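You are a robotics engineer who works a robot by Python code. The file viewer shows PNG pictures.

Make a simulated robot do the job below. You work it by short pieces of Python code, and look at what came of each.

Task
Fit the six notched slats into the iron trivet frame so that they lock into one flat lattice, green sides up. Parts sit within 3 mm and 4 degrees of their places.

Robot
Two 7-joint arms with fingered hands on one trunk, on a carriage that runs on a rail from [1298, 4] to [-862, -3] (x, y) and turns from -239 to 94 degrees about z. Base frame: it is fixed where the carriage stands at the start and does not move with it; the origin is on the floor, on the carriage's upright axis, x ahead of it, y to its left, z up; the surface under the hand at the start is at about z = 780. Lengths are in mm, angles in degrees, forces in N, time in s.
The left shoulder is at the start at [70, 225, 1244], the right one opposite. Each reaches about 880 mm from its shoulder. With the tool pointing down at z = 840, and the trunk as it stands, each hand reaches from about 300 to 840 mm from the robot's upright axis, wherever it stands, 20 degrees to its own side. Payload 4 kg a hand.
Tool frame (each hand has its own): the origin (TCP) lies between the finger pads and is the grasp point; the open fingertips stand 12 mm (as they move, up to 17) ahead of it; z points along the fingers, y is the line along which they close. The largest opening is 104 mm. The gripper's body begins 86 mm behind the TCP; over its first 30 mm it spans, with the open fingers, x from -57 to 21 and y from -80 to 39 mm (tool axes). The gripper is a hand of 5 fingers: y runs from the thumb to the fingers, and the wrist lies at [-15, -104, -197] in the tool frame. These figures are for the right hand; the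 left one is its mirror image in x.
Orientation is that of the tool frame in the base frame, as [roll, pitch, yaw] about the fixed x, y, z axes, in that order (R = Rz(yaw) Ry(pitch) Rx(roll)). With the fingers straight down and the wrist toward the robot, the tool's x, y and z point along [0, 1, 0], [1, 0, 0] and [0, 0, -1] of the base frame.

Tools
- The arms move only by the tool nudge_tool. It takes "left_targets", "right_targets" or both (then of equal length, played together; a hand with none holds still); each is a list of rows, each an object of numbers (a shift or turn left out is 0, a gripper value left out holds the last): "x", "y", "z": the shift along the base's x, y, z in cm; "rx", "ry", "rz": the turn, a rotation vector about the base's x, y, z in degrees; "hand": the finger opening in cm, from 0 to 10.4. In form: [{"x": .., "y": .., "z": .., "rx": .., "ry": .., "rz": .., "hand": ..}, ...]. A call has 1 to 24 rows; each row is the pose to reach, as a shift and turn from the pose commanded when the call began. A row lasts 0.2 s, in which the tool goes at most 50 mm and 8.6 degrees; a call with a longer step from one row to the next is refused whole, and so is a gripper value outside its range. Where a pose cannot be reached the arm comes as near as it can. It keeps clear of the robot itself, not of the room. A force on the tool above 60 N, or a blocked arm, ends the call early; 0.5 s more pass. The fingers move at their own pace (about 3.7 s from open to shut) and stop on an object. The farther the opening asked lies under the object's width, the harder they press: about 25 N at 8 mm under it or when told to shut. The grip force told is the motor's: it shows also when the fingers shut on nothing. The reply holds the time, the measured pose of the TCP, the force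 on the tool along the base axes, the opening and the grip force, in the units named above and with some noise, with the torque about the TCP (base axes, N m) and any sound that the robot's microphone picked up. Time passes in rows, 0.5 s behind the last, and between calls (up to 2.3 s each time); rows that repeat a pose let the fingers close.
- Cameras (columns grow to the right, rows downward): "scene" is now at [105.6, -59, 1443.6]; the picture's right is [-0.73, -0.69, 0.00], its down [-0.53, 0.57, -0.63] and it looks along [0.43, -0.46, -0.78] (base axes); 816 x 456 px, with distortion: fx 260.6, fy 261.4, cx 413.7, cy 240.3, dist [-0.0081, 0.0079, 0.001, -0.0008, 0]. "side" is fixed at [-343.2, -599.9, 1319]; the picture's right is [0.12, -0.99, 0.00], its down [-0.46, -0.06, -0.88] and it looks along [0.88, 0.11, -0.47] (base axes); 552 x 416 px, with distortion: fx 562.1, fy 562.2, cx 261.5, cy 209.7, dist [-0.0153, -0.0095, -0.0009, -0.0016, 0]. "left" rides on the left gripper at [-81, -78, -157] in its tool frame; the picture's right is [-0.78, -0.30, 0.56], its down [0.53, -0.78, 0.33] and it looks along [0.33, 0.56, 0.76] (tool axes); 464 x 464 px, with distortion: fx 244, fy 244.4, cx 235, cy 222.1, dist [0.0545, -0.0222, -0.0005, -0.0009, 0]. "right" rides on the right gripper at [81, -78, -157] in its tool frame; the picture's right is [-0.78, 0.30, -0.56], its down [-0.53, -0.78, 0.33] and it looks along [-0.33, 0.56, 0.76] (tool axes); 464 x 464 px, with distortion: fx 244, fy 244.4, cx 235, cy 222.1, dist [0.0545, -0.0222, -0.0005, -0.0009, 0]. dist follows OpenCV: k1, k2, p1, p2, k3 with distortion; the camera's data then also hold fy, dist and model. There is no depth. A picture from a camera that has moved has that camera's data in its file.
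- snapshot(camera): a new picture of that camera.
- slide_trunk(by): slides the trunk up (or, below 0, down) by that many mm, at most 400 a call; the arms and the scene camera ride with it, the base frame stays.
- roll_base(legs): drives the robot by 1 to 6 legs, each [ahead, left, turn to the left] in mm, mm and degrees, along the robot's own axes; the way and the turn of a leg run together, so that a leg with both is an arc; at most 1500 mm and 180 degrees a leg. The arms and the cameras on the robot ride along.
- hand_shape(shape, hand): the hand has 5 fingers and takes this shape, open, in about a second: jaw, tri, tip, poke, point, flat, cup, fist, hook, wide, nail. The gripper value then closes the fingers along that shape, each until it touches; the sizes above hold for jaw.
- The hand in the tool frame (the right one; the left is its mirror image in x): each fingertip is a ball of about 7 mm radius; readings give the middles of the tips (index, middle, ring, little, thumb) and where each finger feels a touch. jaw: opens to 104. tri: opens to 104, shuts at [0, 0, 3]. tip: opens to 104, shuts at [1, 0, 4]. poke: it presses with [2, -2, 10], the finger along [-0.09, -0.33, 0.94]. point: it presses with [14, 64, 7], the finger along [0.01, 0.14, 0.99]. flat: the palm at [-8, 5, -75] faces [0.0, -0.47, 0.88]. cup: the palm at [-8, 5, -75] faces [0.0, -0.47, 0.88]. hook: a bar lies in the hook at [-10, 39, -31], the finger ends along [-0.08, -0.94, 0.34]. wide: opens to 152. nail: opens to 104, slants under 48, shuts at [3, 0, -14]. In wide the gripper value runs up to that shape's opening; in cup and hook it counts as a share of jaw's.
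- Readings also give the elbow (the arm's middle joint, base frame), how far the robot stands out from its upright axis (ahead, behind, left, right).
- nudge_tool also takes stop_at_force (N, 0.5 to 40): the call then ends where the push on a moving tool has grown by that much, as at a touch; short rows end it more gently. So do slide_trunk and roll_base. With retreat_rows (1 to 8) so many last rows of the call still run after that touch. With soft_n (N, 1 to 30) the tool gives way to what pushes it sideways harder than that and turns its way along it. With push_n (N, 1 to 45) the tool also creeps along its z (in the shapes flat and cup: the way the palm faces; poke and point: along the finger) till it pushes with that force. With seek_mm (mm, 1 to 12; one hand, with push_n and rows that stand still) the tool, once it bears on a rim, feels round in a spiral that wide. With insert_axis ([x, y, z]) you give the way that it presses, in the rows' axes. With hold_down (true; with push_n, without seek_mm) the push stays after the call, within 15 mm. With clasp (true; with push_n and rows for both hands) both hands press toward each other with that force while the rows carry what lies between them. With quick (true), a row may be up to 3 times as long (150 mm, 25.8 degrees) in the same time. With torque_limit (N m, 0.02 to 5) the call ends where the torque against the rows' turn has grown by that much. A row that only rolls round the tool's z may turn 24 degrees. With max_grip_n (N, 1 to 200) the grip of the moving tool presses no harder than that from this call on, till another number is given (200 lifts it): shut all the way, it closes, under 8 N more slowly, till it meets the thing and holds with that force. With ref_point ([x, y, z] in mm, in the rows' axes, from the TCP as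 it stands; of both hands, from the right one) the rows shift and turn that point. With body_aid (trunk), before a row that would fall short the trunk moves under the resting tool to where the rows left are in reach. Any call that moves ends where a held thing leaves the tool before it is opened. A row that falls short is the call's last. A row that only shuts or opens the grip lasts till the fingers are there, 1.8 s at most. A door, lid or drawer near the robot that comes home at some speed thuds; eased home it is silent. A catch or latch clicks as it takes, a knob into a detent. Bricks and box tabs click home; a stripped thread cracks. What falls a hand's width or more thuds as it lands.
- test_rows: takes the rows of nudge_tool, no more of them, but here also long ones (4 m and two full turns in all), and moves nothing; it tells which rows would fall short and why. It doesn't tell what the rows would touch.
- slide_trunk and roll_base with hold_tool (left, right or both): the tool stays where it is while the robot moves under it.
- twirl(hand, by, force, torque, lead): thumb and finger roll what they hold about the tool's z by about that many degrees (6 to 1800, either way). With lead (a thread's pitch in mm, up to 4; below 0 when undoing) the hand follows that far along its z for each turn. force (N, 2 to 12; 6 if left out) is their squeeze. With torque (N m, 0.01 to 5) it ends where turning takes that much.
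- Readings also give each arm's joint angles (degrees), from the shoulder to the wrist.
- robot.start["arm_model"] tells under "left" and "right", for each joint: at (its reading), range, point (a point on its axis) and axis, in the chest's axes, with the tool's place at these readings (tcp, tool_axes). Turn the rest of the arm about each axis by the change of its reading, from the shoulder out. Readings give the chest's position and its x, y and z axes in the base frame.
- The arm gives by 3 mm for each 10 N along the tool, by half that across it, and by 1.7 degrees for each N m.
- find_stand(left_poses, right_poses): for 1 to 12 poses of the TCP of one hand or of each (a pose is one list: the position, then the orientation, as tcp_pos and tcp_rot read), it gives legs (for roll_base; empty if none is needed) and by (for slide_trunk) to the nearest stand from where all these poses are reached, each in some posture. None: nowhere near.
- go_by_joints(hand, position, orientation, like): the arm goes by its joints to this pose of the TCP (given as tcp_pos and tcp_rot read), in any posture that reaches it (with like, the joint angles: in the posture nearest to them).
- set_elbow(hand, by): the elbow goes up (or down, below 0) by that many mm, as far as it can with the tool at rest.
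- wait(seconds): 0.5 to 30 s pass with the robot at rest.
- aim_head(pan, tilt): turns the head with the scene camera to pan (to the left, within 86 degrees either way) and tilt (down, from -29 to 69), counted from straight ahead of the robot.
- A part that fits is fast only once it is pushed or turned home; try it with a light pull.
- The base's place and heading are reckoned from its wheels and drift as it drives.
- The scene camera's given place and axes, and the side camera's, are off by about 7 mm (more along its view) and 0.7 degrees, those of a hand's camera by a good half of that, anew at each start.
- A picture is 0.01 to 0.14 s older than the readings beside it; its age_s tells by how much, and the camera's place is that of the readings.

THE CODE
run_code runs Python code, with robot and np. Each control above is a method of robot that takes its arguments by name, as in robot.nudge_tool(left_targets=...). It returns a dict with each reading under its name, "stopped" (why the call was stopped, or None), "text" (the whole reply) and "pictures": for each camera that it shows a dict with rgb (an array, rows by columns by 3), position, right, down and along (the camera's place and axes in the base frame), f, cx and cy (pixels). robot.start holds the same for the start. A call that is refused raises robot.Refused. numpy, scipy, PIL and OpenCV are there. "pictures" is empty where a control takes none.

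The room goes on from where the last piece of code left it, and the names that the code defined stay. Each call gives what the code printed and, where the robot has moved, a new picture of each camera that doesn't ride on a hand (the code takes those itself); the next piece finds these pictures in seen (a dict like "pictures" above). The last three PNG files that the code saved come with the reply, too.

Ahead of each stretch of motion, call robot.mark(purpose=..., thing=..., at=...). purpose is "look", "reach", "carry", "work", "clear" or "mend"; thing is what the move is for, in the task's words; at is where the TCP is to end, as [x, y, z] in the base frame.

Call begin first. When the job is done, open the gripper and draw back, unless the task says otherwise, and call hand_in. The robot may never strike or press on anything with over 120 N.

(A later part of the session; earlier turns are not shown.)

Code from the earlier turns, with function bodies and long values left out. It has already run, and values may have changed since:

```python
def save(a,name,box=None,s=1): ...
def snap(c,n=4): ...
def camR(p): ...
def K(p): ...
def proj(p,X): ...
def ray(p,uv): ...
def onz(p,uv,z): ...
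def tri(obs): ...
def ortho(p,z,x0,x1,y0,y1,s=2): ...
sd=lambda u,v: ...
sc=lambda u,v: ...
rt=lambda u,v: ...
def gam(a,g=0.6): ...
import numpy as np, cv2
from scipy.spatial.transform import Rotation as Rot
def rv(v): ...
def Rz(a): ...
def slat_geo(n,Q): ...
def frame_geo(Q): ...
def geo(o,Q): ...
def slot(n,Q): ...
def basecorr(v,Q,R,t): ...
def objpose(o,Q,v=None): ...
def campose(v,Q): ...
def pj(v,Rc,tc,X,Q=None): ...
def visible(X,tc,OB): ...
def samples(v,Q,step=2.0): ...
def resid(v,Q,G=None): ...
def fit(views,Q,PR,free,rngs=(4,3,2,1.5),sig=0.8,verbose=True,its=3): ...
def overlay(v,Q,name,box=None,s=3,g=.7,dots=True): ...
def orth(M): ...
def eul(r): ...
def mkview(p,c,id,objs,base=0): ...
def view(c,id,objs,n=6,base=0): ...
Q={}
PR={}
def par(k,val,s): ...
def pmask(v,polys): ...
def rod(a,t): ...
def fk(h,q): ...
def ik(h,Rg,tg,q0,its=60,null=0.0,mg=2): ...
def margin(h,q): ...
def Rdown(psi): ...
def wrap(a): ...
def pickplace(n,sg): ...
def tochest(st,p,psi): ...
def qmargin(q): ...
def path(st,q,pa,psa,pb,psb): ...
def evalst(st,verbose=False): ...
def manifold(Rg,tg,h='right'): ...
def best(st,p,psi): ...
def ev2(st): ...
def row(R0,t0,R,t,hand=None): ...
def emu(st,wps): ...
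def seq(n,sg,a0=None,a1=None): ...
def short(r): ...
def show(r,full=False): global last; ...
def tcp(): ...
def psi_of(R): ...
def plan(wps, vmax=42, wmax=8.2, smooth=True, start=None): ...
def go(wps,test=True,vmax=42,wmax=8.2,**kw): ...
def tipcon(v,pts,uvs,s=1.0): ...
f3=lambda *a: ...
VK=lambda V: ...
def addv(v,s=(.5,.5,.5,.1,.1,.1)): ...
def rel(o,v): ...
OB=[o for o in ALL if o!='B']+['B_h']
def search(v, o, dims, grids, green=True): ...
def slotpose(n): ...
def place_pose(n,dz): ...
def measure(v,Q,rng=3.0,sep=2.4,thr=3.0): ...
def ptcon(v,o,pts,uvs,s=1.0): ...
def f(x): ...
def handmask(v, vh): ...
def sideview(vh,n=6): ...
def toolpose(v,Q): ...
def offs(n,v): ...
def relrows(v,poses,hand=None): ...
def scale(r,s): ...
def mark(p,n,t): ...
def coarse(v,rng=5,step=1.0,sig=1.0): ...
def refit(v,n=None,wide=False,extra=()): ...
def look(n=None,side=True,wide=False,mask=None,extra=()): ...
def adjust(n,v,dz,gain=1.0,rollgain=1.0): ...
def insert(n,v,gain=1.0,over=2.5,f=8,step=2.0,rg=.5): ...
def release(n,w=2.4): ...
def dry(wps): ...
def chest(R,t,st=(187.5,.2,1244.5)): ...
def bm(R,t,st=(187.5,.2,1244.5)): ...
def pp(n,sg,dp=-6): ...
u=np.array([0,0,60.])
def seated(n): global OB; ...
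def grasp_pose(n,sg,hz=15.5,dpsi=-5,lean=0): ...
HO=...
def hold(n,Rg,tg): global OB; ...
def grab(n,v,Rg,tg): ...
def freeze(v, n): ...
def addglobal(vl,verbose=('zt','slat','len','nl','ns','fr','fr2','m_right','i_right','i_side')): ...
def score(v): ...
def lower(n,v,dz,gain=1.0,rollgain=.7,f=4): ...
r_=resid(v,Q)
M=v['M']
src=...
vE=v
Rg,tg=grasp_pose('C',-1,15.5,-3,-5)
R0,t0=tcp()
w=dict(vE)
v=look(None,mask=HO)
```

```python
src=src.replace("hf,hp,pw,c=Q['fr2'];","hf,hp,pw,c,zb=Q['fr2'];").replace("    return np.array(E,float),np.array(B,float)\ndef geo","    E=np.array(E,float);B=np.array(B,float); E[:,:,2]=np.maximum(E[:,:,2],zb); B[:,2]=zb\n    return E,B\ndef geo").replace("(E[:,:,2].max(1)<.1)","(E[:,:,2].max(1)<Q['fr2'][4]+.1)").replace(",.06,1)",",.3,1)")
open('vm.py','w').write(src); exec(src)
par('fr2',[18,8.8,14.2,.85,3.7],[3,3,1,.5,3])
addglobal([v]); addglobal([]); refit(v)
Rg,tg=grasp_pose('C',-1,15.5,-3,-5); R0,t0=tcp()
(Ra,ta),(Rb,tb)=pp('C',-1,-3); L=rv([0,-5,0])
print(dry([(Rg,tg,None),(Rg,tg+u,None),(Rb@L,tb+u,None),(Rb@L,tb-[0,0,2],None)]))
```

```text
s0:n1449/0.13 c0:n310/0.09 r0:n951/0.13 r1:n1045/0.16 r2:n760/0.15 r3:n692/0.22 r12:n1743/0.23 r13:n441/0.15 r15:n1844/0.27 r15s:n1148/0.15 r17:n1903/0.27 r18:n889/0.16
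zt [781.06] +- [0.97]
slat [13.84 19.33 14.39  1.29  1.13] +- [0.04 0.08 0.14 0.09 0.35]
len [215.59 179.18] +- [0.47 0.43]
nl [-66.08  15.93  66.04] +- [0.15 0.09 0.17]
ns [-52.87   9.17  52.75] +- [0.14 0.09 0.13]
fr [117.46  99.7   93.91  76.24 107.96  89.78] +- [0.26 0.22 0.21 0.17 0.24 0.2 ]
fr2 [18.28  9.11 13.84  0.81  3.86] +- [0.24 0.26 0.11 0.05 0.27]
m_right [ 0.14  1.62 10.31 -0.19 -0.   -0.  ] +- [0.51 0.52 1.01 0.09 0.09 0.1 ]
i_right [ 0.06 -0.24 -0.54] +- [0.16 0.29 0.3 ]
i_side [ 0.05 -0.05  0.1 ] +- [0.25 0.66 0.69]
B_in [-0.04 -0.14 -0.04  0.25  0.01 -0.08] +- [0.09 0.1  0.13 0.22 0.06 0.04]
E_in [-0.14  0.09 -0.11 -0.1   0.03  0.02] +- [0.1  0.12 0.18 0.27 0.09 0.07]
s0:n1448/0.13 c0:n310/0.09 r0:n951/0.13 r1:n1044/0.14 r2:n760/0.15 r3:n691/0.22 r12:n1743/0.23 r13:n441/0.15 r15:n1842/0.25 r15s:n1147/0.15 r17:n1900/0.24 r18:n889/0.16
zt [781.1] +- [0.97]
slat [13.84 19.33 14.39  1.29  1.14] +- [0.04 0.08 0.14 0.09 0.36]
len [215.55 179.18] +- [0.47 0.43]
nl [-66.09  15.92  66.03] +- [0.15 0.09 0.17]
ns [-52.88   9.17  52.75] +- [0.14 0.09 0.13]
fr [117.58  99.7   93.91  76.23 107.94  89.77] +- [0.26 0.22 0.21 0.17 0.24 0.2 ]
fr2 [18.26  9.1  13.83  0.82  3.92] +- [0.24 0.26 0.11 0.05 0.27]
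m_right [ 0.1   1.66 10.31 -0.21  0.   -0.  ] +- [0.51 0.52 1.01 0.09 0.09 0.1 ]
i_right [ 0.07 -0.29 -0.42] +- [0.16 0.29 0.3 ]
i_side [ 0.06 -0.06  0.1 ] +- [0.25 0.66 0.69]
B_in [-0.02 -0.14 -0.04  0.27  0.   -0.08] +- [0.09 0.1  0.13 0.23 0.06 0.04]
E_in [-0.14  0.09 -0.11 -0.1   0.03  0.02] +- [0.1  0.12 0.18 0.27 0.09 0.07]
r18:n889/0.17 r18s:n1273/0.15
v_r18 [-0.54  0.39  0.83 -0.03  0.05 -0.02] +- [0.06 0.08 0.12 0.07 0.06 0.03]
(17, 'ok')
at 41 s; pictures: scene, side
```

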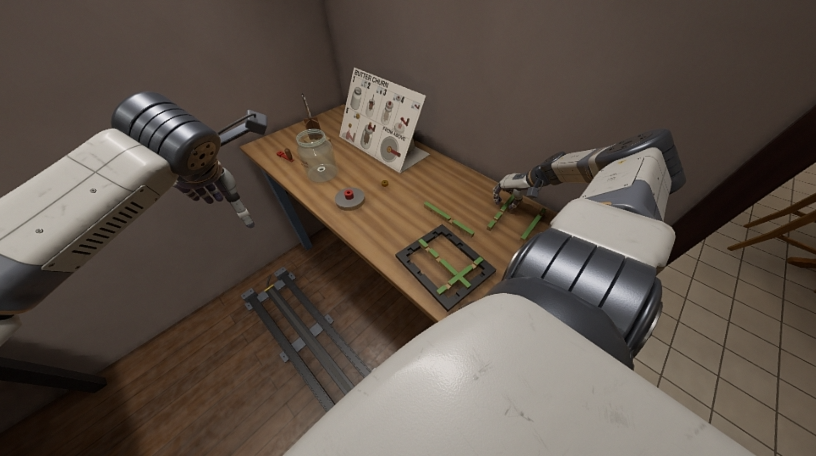

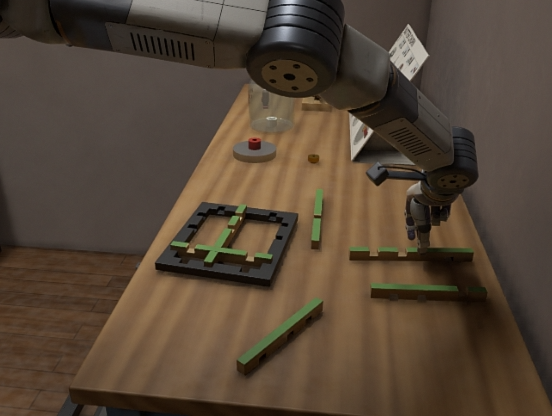

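```python
Rg,tg=grasp_pose('C',-1,16,-3,-5)
grab('C',v,Rg,tg)
v=look('C',wide=True); overlay(v,Q,'a.png',(30,120,380,380),4)
Ro,to=objpose('C_h',Q,v); print(to,Rot.from_matrix(Ro).as_euler('xyz',degrees=True))
```

```text
every row is in reach
right fingertips at the last pose, as now bent (base frame): [[544.0, -760.0, 791.0], [545.0, -776.0, 792.0], [515.0, -789.0, 853.0], [515.0, -800.0, 861.0], [496.0, -772.0, 793.
stopped: None time_s=43.4 tcp_pos=[521.3, -769.1, 796.1] tcp_rot=[-179.9, 5.0, 93.3] contact_force=[-0.7, 0.6, 0.7] torque=[-0.01, -0.01, -0.04] grip_width=6.6 grip_force=24.7 joint angles=[-7.5, 81.6, -37.8, 46.0, -11.9, 36.3, 87.3]
    {'right_fingertips': [[7.6, 10.4, 3.6], [-5.6, 10.2, 3.1], [-25.1, -7.0, -60.4], [-35.9, -7.8, -67.1], [0.2, -13.6, 3.1]], 'right_touch': [[6.3, 6.1, 3.9], [-4.9, 6.9, 3.0], None, None, [0.4, -8.4, 2.6]], "right joints allow a turn about the tool's z of": [30.0, -20.0]}
r19:n762/0.17 r19s:n1250/0.15
v_r19 [ 0.78 -0.52 -0.35  0.   -0.01 -0.01] +- [0.08 0.12 0.19 0.1  0.1  0.04]
C_h [12.69 -1.82 13.66  2.07 -0.12 -0.74] +- [0.06 0.11 0.2  0.26 0.15 0.08]
slat-slot: along,across,up [  30.82 -371.32   -8.76] roll,pitch,yaw [  1.68   2.14 103.88] ends [ 164.48 -475.94   -8.77] [-102.84 -266.7    -8.76]
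[ 517.94 -757.72  781.44] [ 2.36 -0.   96.78]
at 43 s; pictures: scene, side, a.png
```

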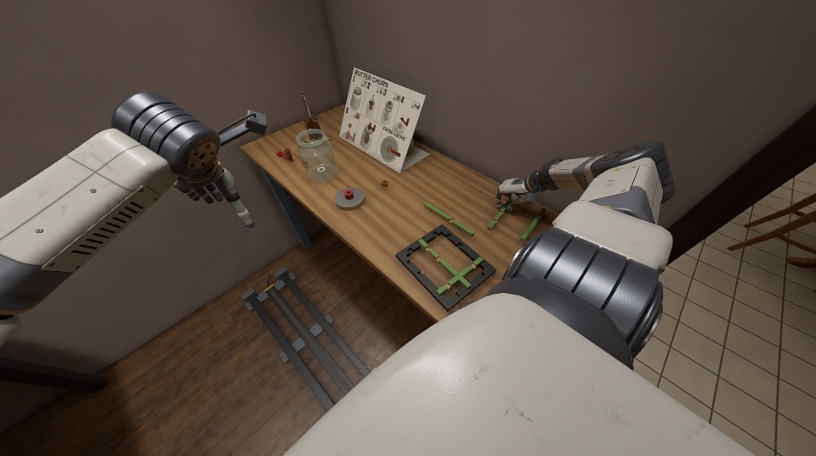

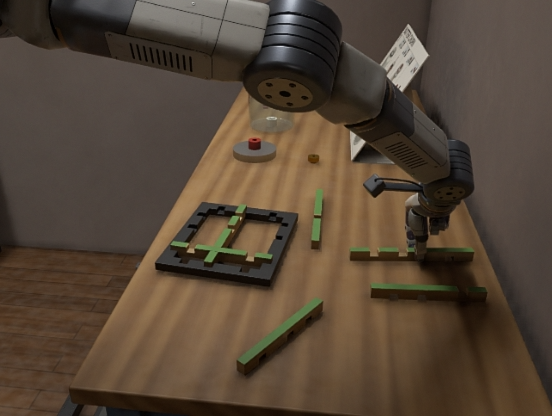

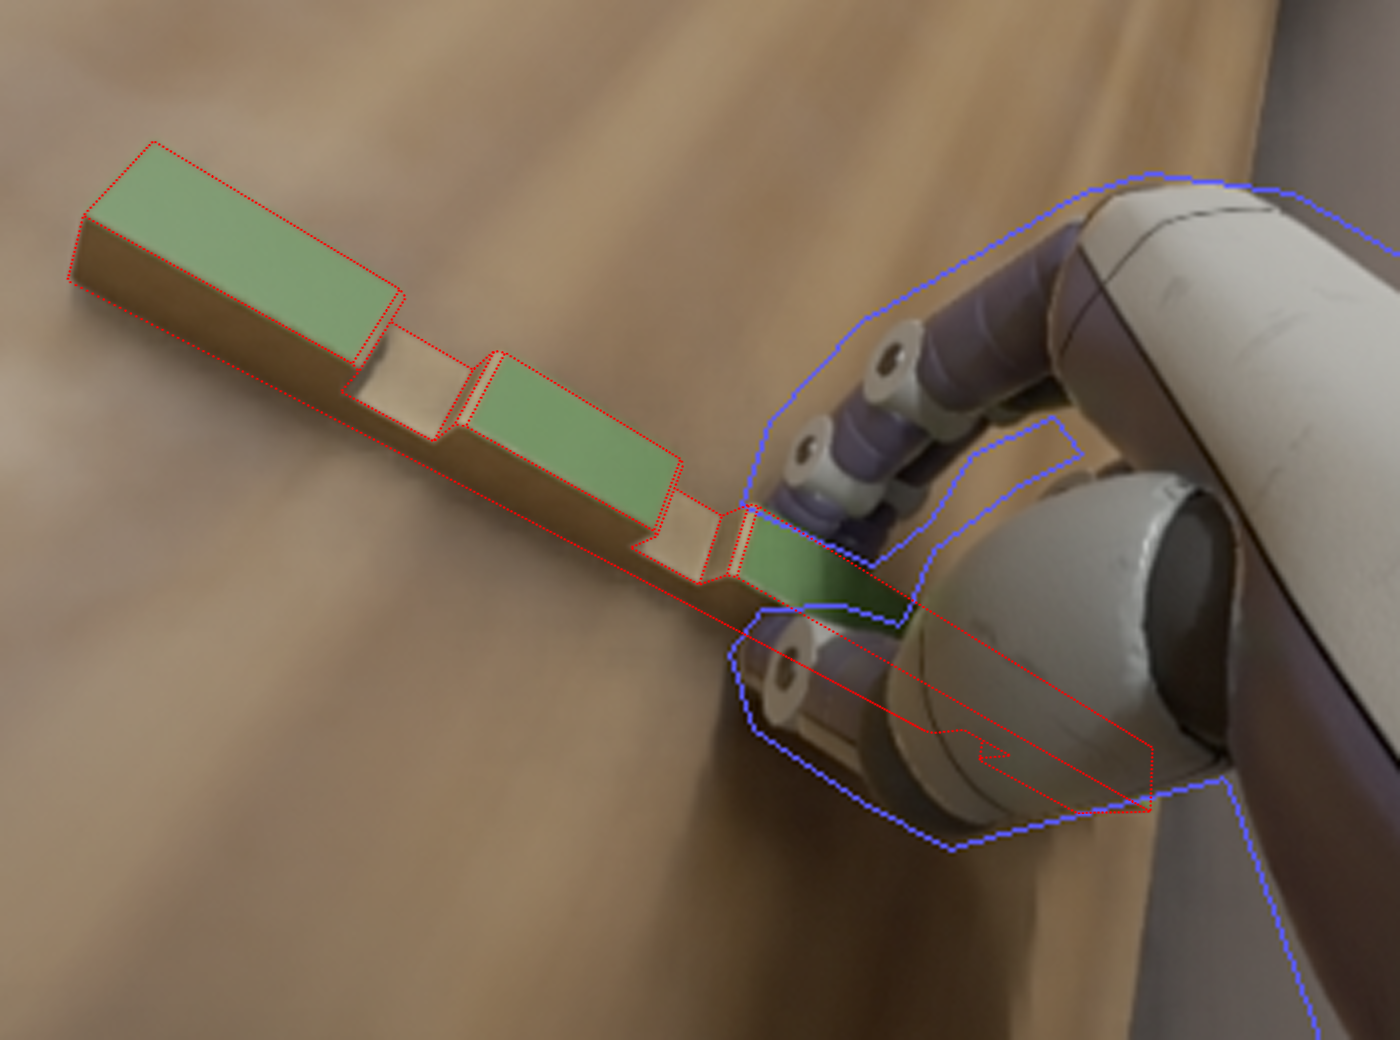

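```python
R0,t0=tcp(); Rp,tp=place_pose('C',29); print(tp,psi_of(Rp)); mark('carry','C',place_pose('C',0)[1])
wps=[(R0,t0+[0,5,55],None),(Rz(10)@Rp,tp+[0,-15,28],None),(Rp,tp,None)]
d_=dry(wps+[(Rp,tp-[0,0,33],None)]); print(d_)
if d_[1]=='ok':
    r=go(wps); print(r['right_elbow'],r['chest position'])
    v=look('C',wide=True); overlay(v,Q,'a.png',None,3); overlay(v['side'],Q,'b.png',(145,170,330,295),8)
```

```text
[ 521.88 -384.57  833.95] -100.6855827499597
(16, 'ok')
stopped: None time_s=47.6 tcp_pos=[522.3, -384.5, 832.9] tcp_rot=[177.9, 5.2, -10.8] contact_force=[0.2, 0.9, -0.9] torque=[-0.03, 0.01, 0.05] grip_width=5.9 grip_force=24.5 joint angles=[63.7, 65.3, -102.7, 120.2, 53.6, -104.3, 162.8]
    {'right_fingertips': [[8.5, 11.2, 3.7], [-9.7, 9.5, 4.5], [-24.7, -3.7, -65.9], [-36.5, -4.4, -70.9], [3.2, -12.3, 3.3]], 'right_touch': [[10.0, 7.7, 5.0], [-9.4, 5.2, 3.8], None, None, [3.1, -6.7, 2.5]], "right joints allow a turn about the tool's z of": [10.0, -120.0]}
   pose err [ 1.17  0.29 -1.42] [0.18 0.56 0.07]
[399.7, -521.4, 1166.6] [188.6, 0.0, 1244.5]
r20:n2155/0.27 r20s:n1037/0.18
v_r20 [ 0.34 -0.3   0.9  -0.04 -0.32  0.01] +- [0.06 0.05 0.11 0.03 0.04 0.03]
C_h [15.39  1.34 13.78  2.8   1.44 10.61] +- [0.08 0.1  0.16 0.23 0.11 0.07]
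slat-slot: along,across,up [ 3.92 -3.11 28.19] roll,pitch,yaw [ -0.26  -1.48 -11.27] ends [ 6.03 17.95 25.37] [  1.8  -24.17  31.01]
at 48 s; pictures: scene, side, a.png, b.png
```

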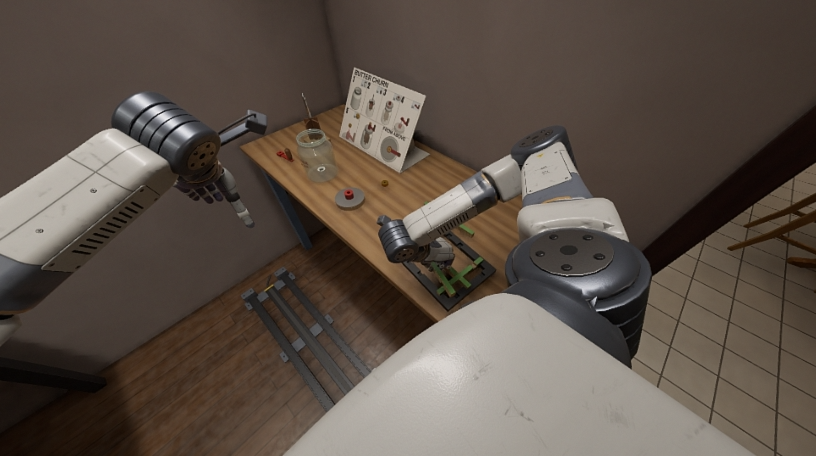

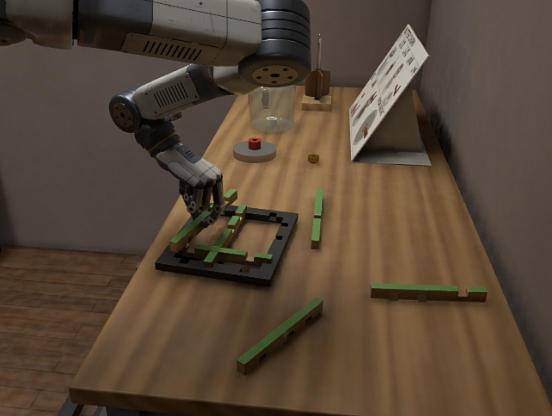

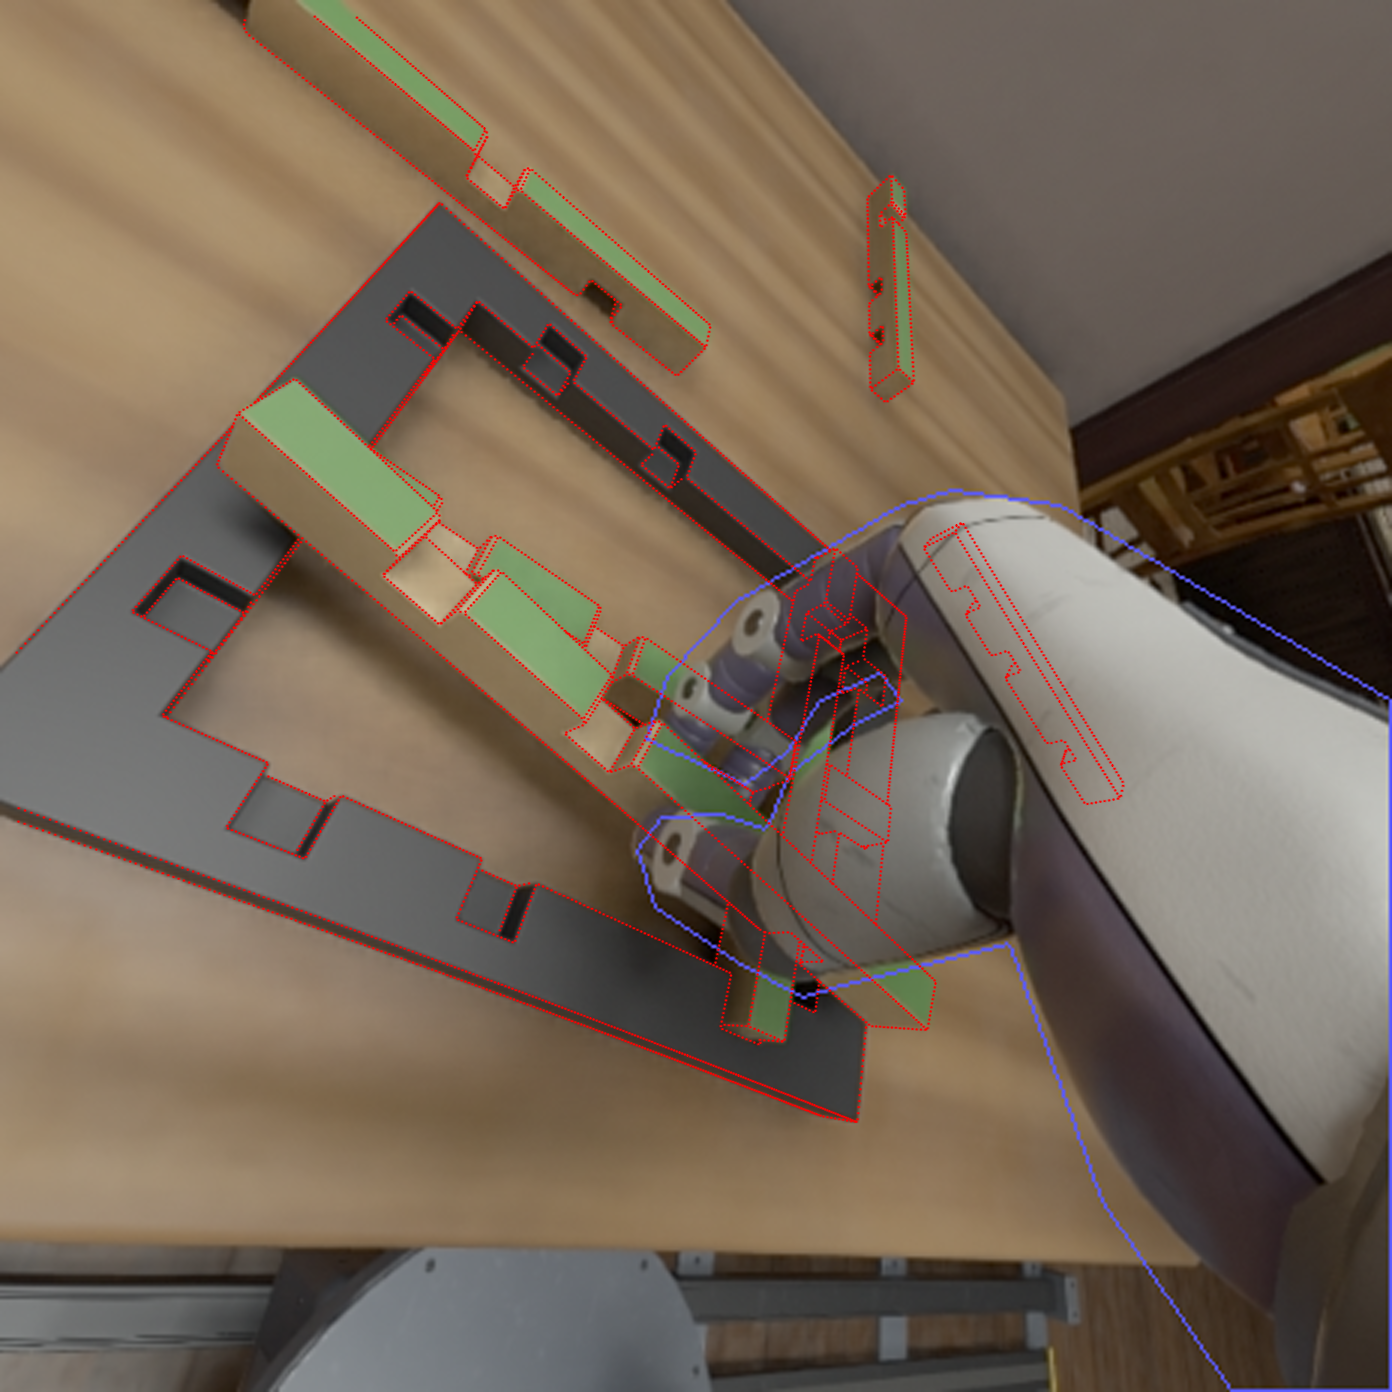

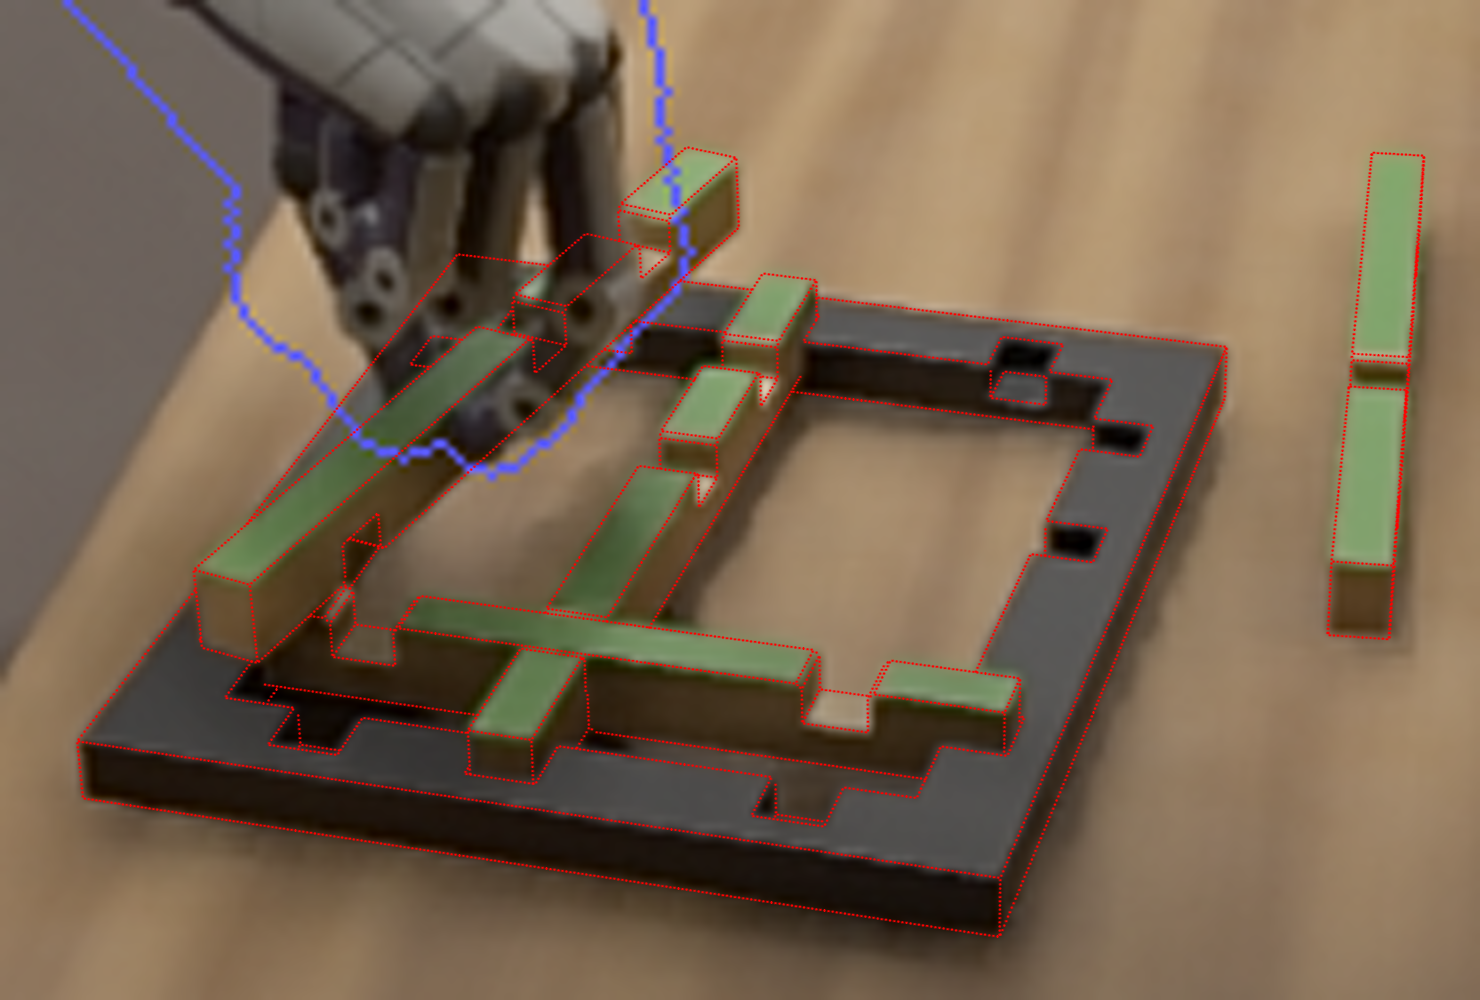

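```python
addglobal(freeze(v,'C'),verbose=('fr','ns','nl','m_right','i_right')); refit(v,'C')
rw=adjust('C',v,23.5,1,.7)
rows=[scale(rw,s) for s in(.3,.65,.9,1)]
r=robot.nudge_tool(right_targets=rows); show(r)
v=look('C',wide=True); overlay(v,Q,'a.png',(0,50,350,400),4)
```

```text
s0:n1440/0.13 c0:n309/0.09 r0:n952/0.13 r1:n1043/0.13 r2:n759/0.15 r3:n691/0.22 r12:n1745/0.22 r13:n440/0.15 r15:n1845/0.20 r15s:n1139/0.15 r17:n1901/0.19 r18:n887/0.17 r20:n2161/0.22 r20s:n1030/0.17
nl [-66.08  15.97  66.02] +- [0.14 0.08 0.15]
ns [-52.88   9.17  52.8 ] +- [0.13 0.09 0.12]
fr [117.84  99.76  93.91  76.19 107.9   89.75] +- [0.23 0.2  0.19 0.15 0.22 0.19]
m_right [ 0.27  1.8  10.24 -0.22 -0.03  0.01] +- [0.48 0.49 0.88 0.08 0.08 0.09]
i_right [ 0.06 -0.22 -0.15] +- [0.15 0.28 0.23]
B_in [-0.06 -0.12 -0.04  0.36  0.   -0.07] +- [0.08 0.1  0.12 0.22 0.06 0.03]
E_in [-0.19  0.14 -0.1  -0.14  0.03  0.02] +- [0.1  0.11 0.14 0.26 0.08 0.07]
r20:n2162/0.22 r20s:n1033/0.17
v_r20 [ 0.42 -0.24  0.76 -0.06 -0.24 -0.01] +- [0.05 0.05 0.11 0.03 0.03 0.02]
C_h [15.38  1.35 13.8   2.75  1.5  10.6 ] +- [0.08 0.1  0.16 0.23 0.11 0.07]
slat-slot: along,across,up [ 3.91 -3.15 28.16] roll,pitch,yaw [ -0.35  -1.46 -11.27] ends [ 6.03 17.9  25.36] [  1.8  -24.21  30.96]
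slat-slot: along,across,up [ 3.91 -3.15 28.16] roll,pitch,yaw [ -0.35  -1.46 -11.27] ends [ 6.03 17.9  25.36] [  1.8  -24.21  30.96]
  cmd {'x': -0.371, 'y': 0.082, 'z': -0.43, 'rx': 0.428, 'ry': 1.432, 'rz': 11.269}
stopped: None time_s=48.8 tcp_pos=[519.4, -384.7, 828.9] tcp_rot=[177.9, 6.5, 0.3] contact_force=[-1.6, -0.4, 0.3] torque=[-0.03, -0.03, 0.0] grip_width=6.3 grip_force=25.2 joint angles=[63.4, 66.3, -105.2, 123.0, 46.5, -102.7, 154.9]
    {'right_fingertips': [[9.0, 11.3, 3.6], [-9.3, 10.3, 4.2], [-24.7, -3.7, -65.9], [-36.5, -4.4, -70.9], [0.3, -11.5, 2.9]], 'right_touch': [[9.2, 6.9, 2.9], [-9.9, 6.9, 4.0], None, None, [0.3, -7.4, 3.6]], "right joints allow a turn about the tool's z of": [30.0, -110.0]}
r21:n2338/0.23 r21s:n1030/0.16
v_r21 [ 0.8  -0.96  0.4  -0.   -0.06 -0.06] +- [0.07 0.05 0.09 0.03 0.04 0.03]
C_h [14.36 -0.05 13.34  3.53  2.19  4.41] +- [0.07 0.1  0.17 0.23 0.13 0.08]
slat-slot: along,across,up [-1.04  0.51 24.34] roll,pitch,yaw [ 1.19 -0.75  5.85] ends [ -0.47 -10.46  22.83] [-1.61 11.48 25.86]
at 49 s; pictures: scene, side, a.png
```

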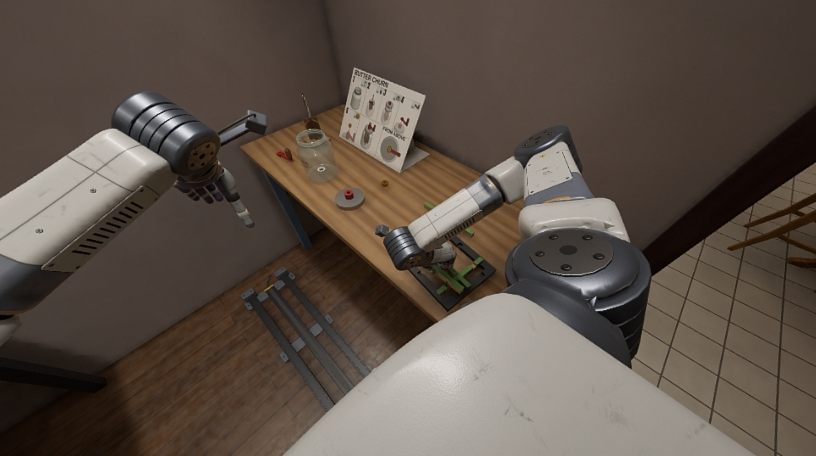

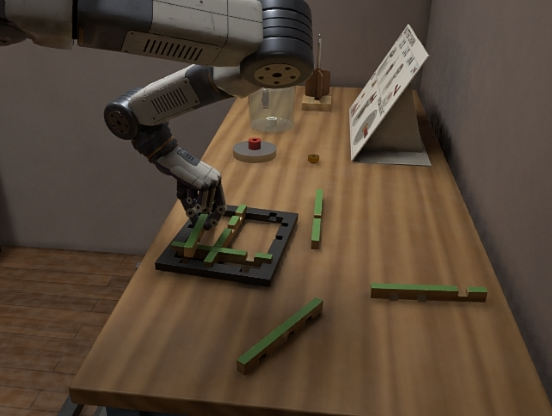

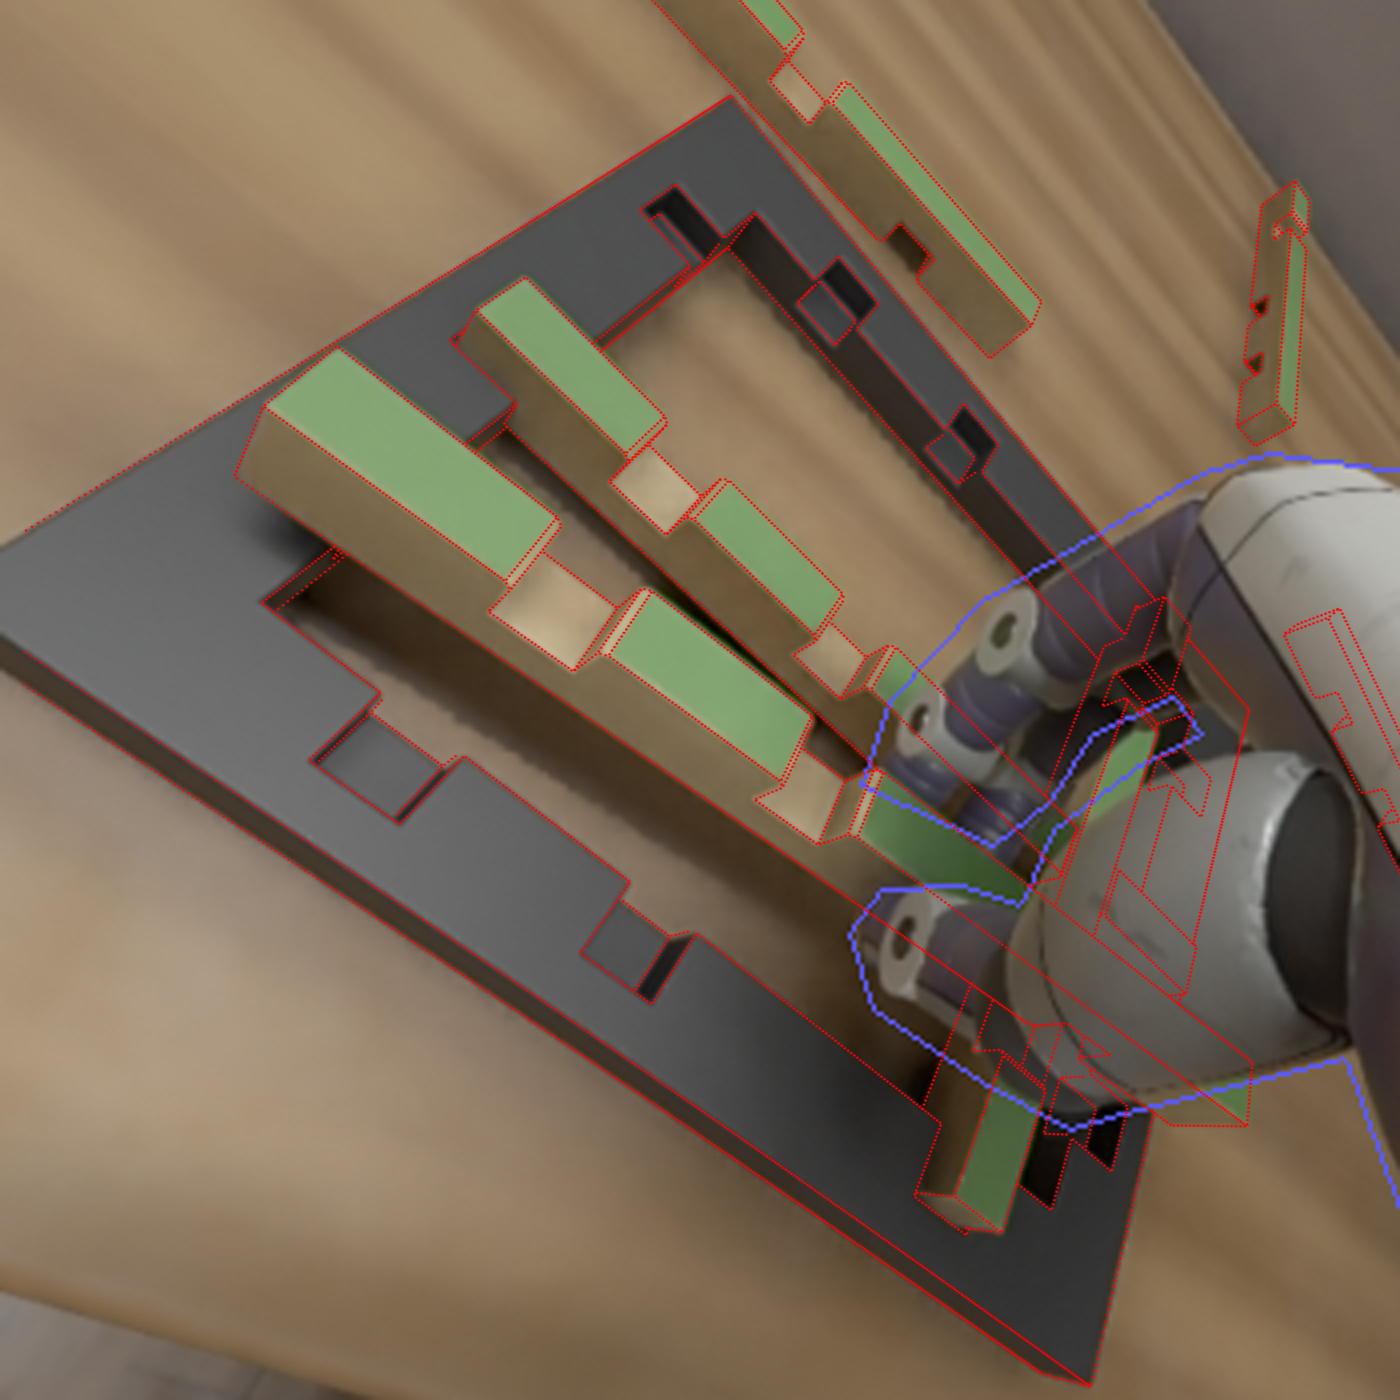

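```python
v=look('C',wide=True)
rw=adjust('C',v,22.5,1,.7)
r=robot.nudge_tool(right_targets=[scale(rw,s) for s in(.4,.8,1)]); show(r)
v=look('C',wide=True)
```

```text
r22:n2337/0.23 r22s:n1033/0.16
v_r22 [ 0.8  -0.96  0.4  -0.   -0.06 -0.05] +- [0.07 0.05 0.09 0.03 0.04 0.03]
C_h [14.37 -0.06 13.31  3.53  2.2   4.4 ] +- [0.07 0.1  0.17 0.23 0.13 0.08]
slat-slot: along,across,up [-1.03  0.52 24.37] roll,pitch,yaw [ 1.19 -0.75  5.86] ends [ -0.46 -10.47  22.83] [-1.6  11.51 25.9 ]
slat-slot: along,across,up [-1.03  0.52 24.37] roll,pitch,yaw [ 1.19 -0.75  5.86] ends [ -0.46 -10.47  22.83] [-1.6  11.51 25.9 ]
  cmd {'x': 0.129, 'y': 0.084, 'z': -0.169, 'rx': -0.733, 'ry': 0.871, 'rz': -5.856}
stopped: None time_s=49.7 tcp_pos=[520.8, -383.2, 827.0] tcp_rot=[177.3, 7.3, -5.3] contact_force=[0.2, -0.8, -0.7] torque=[0.02, -0.01, 0.03] grip_width=6.3 grip_force=24.9 joint angles=[62.8, 64.7, -103.4, 120.4, 50.8, -104.5, 158.1]
    {'right_fingertips': [[9.0, 11.3, 3.6], [-9.3, 10.3, 4.2], [-24.7, -3.7, -65.9], [-36.5, -4.4, -70.9], [0.3, -11.5, 2.9]], 'right_touch': [[9.0, 7.0, 3.2], [-9.8, 6.6, 3.9], None, None, [-0.3, -6.8, 2.9]], "right joints allow a turn about the tool's z of": [20.0, -110.0]}
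r23:n2318/0.24 r23s:n1029/0.17
v_r23 [ 0.39 -1.68  0.28 -0.03 -0.06 -0.05] +- [0.05 0.05 0.09 0.03 0.04 0.02]
C_h [14.27 -0.13 13.35  3.64  2.16  4.11] +- [0.06 0.09 0.16 0.22 0.13 0.08]
slat-slot: along,across,up [-0.23 -0.4  22.64] roll,pitch,yaw [0.5  0.08 0.62] ends [-0.22 -1.56 22.78] [-0.23  0.76 22.5 ]
at 50 s; pictures: scene, side
```

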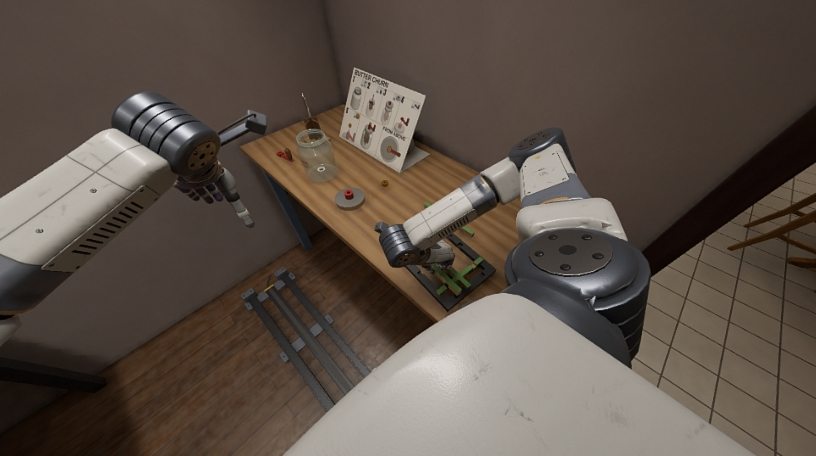

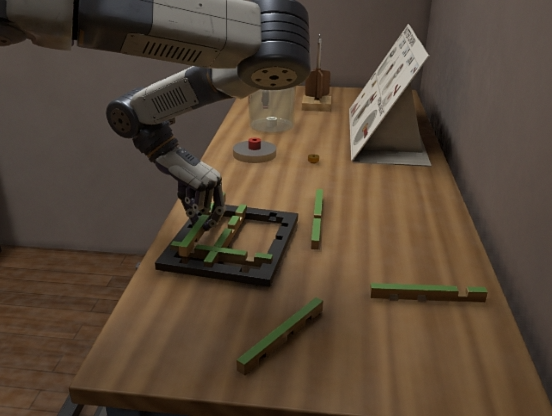

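```python
lower('C',v,11,gain=.9); v=look('C')
```

```text
slat-slot: along,across,up [-0.23 -0.4  22.64] roll,pitch,yaw [0.5  0.08 0.62] ends [-0.22 -1.56 22.78] [-0.23  0.76 22.5 ]
slat-slot: along,across,up [-0.23 -0.4  22.64] roll,pitch,yaw [0.5  0.08 0.62] ends [-0.22 -1.56 22.78] [-0.23  0.76 22.5 ]
  cmd {'x': 0.026, 'y': 0.055, 'z': -0.002, 'rx': -0.357, 'ry': -0.025, 'rz': -0.556}
stopped: stopped in row 4 (right hand): the force on the tool changed by as much as was asked; the commanded pose now lies on the row's line, as far along as the tool got time_s=51.3 tcp_pos=[522.3, -382.3, 818.4] tcp_rot=[176.9, 6.9, -6.1] contact_force=[0.7, -0.4, -0.2] torque=[-0.02, -0.02, 0.03] grip_width=7.0 grip_force=24.9 joint angles=[61.7, 63.6, -103.5, 118.9, 50.2, -103.9, 159.3]
    {'right_fingertips': [[8.9, 10.4, 4.0], [-12.8, 10.7, 4.2], [-24.7, -3.7, -65.9], [-36.5, -4.4, -70.9], [-1.3, -11.6, 3.3]], 'right_touch': [[8.4, 5.7, 3.5], [-12.9, 6.6, 3.0], None, None, [-1.4, -6.6, 3.5]], "right joints allow a turn about the tool's z of": [20.0, -110.0], 'stopped in row 4 (right hand)': "the force on the tool changed by as much as was asked; the commanded pose now lies on the row's line, as far along as the tool got"}
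r24:n2082/0.31 r24s:n1016/0.18
v_r24 [ 1.54 -1.16  0.6   0.08 -0.06 -0.12] +- [0.05 0.05 0.11 0.03 0.04 0.03]
C_h [12.98 -0.5  12.82  3.31  2.76  4.5 ] +- [0.13 0.25 0.27 1.02 0.24 0.16]
slat-slot: along,across,up [ 0.31  0.29 14.03] roll,pitch,yaw [-0.13 -1.01 -0.45] ends [ 0.33  1.14 12.13] [ 0.29 -0.56 15.93]
at 51 s; pictures: scene, side
```

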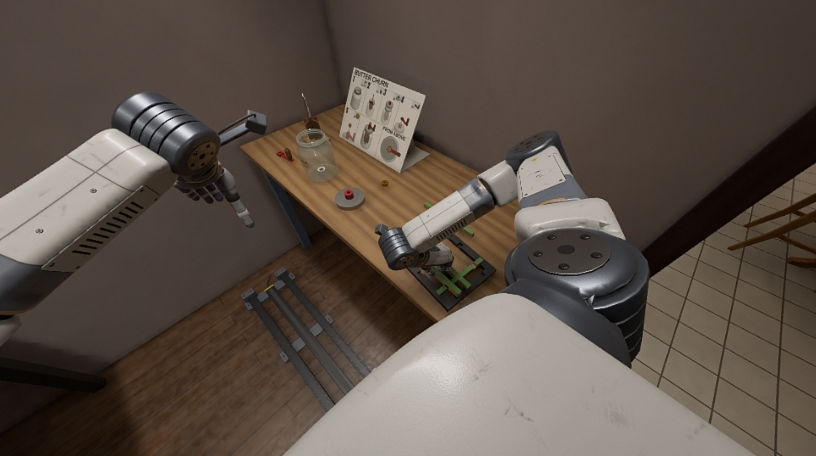

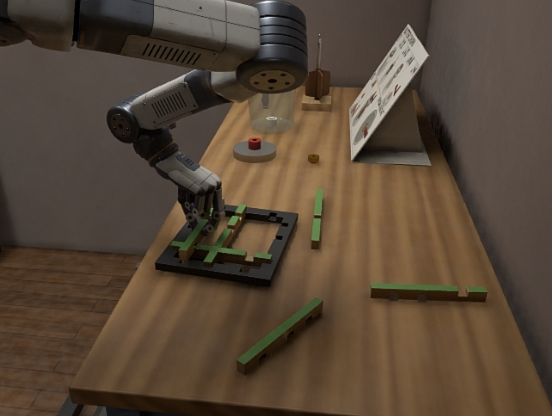

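```python
def multi(v,n):
    o=n+'_h'; h0=Q[o].copy(); res=[]
    for dp in(-6,-4,-2,0,2,4):
        for dz in(0,-1.5):
            Q[o][:]=h0; Q[o][4]+=dp; Q[o][2]+=dz; search(v,o,(0,1,5),(np.arange(-3,3.1,1),np.arange(-3,3.1,1),np.arange(-5,5.1,.7))); PR[o]=(Q[o].copy(),[3,3,2,6,4,4])
            fit([v,v['side']],Q,PR,[o],rngs=(2.5,2,1.5),verbose=False,its=2); res.append((score(v)+score(v['side']),Q[o].copy()))
    print([round(x[0]) for x in res]); Q[o][:]=max(res,key=lambda x:x[0])[1]; refit(v,n)
multi(v,'C'); overlay(v,Q,'a.png',(0,50,350,400),4); overlay(v['side'],Q,'b.png',(145,180,270,295),10)
```

```text
[1874, 1874, 1874, 1874, 1874, 1874, 1874, 1874, 1874, 1875, 1873, 1875]
r24:n2323/0.25 r24s:n1018/0.18
v_r24 [ 1.54 -1.15  0.61  0.08 -0.06 -0.13] +- [0.05 0.05 0.1  0.03 0.04 0.03]
C_h [11.78 -0.9  13.51  1.68  0.49  2.69] +- [0.07 0.1  0.16 0.22 0.14 0.08]
slat-slot: along,across,up [-0.97  0.64 13.48] roll,pitch,yaw [-1.53  1.33  1.45] ends [-0.9  -2.05 16.02] [-1.03  3.33 10.94]
at 51 s; pictures: a.png, b.png
```

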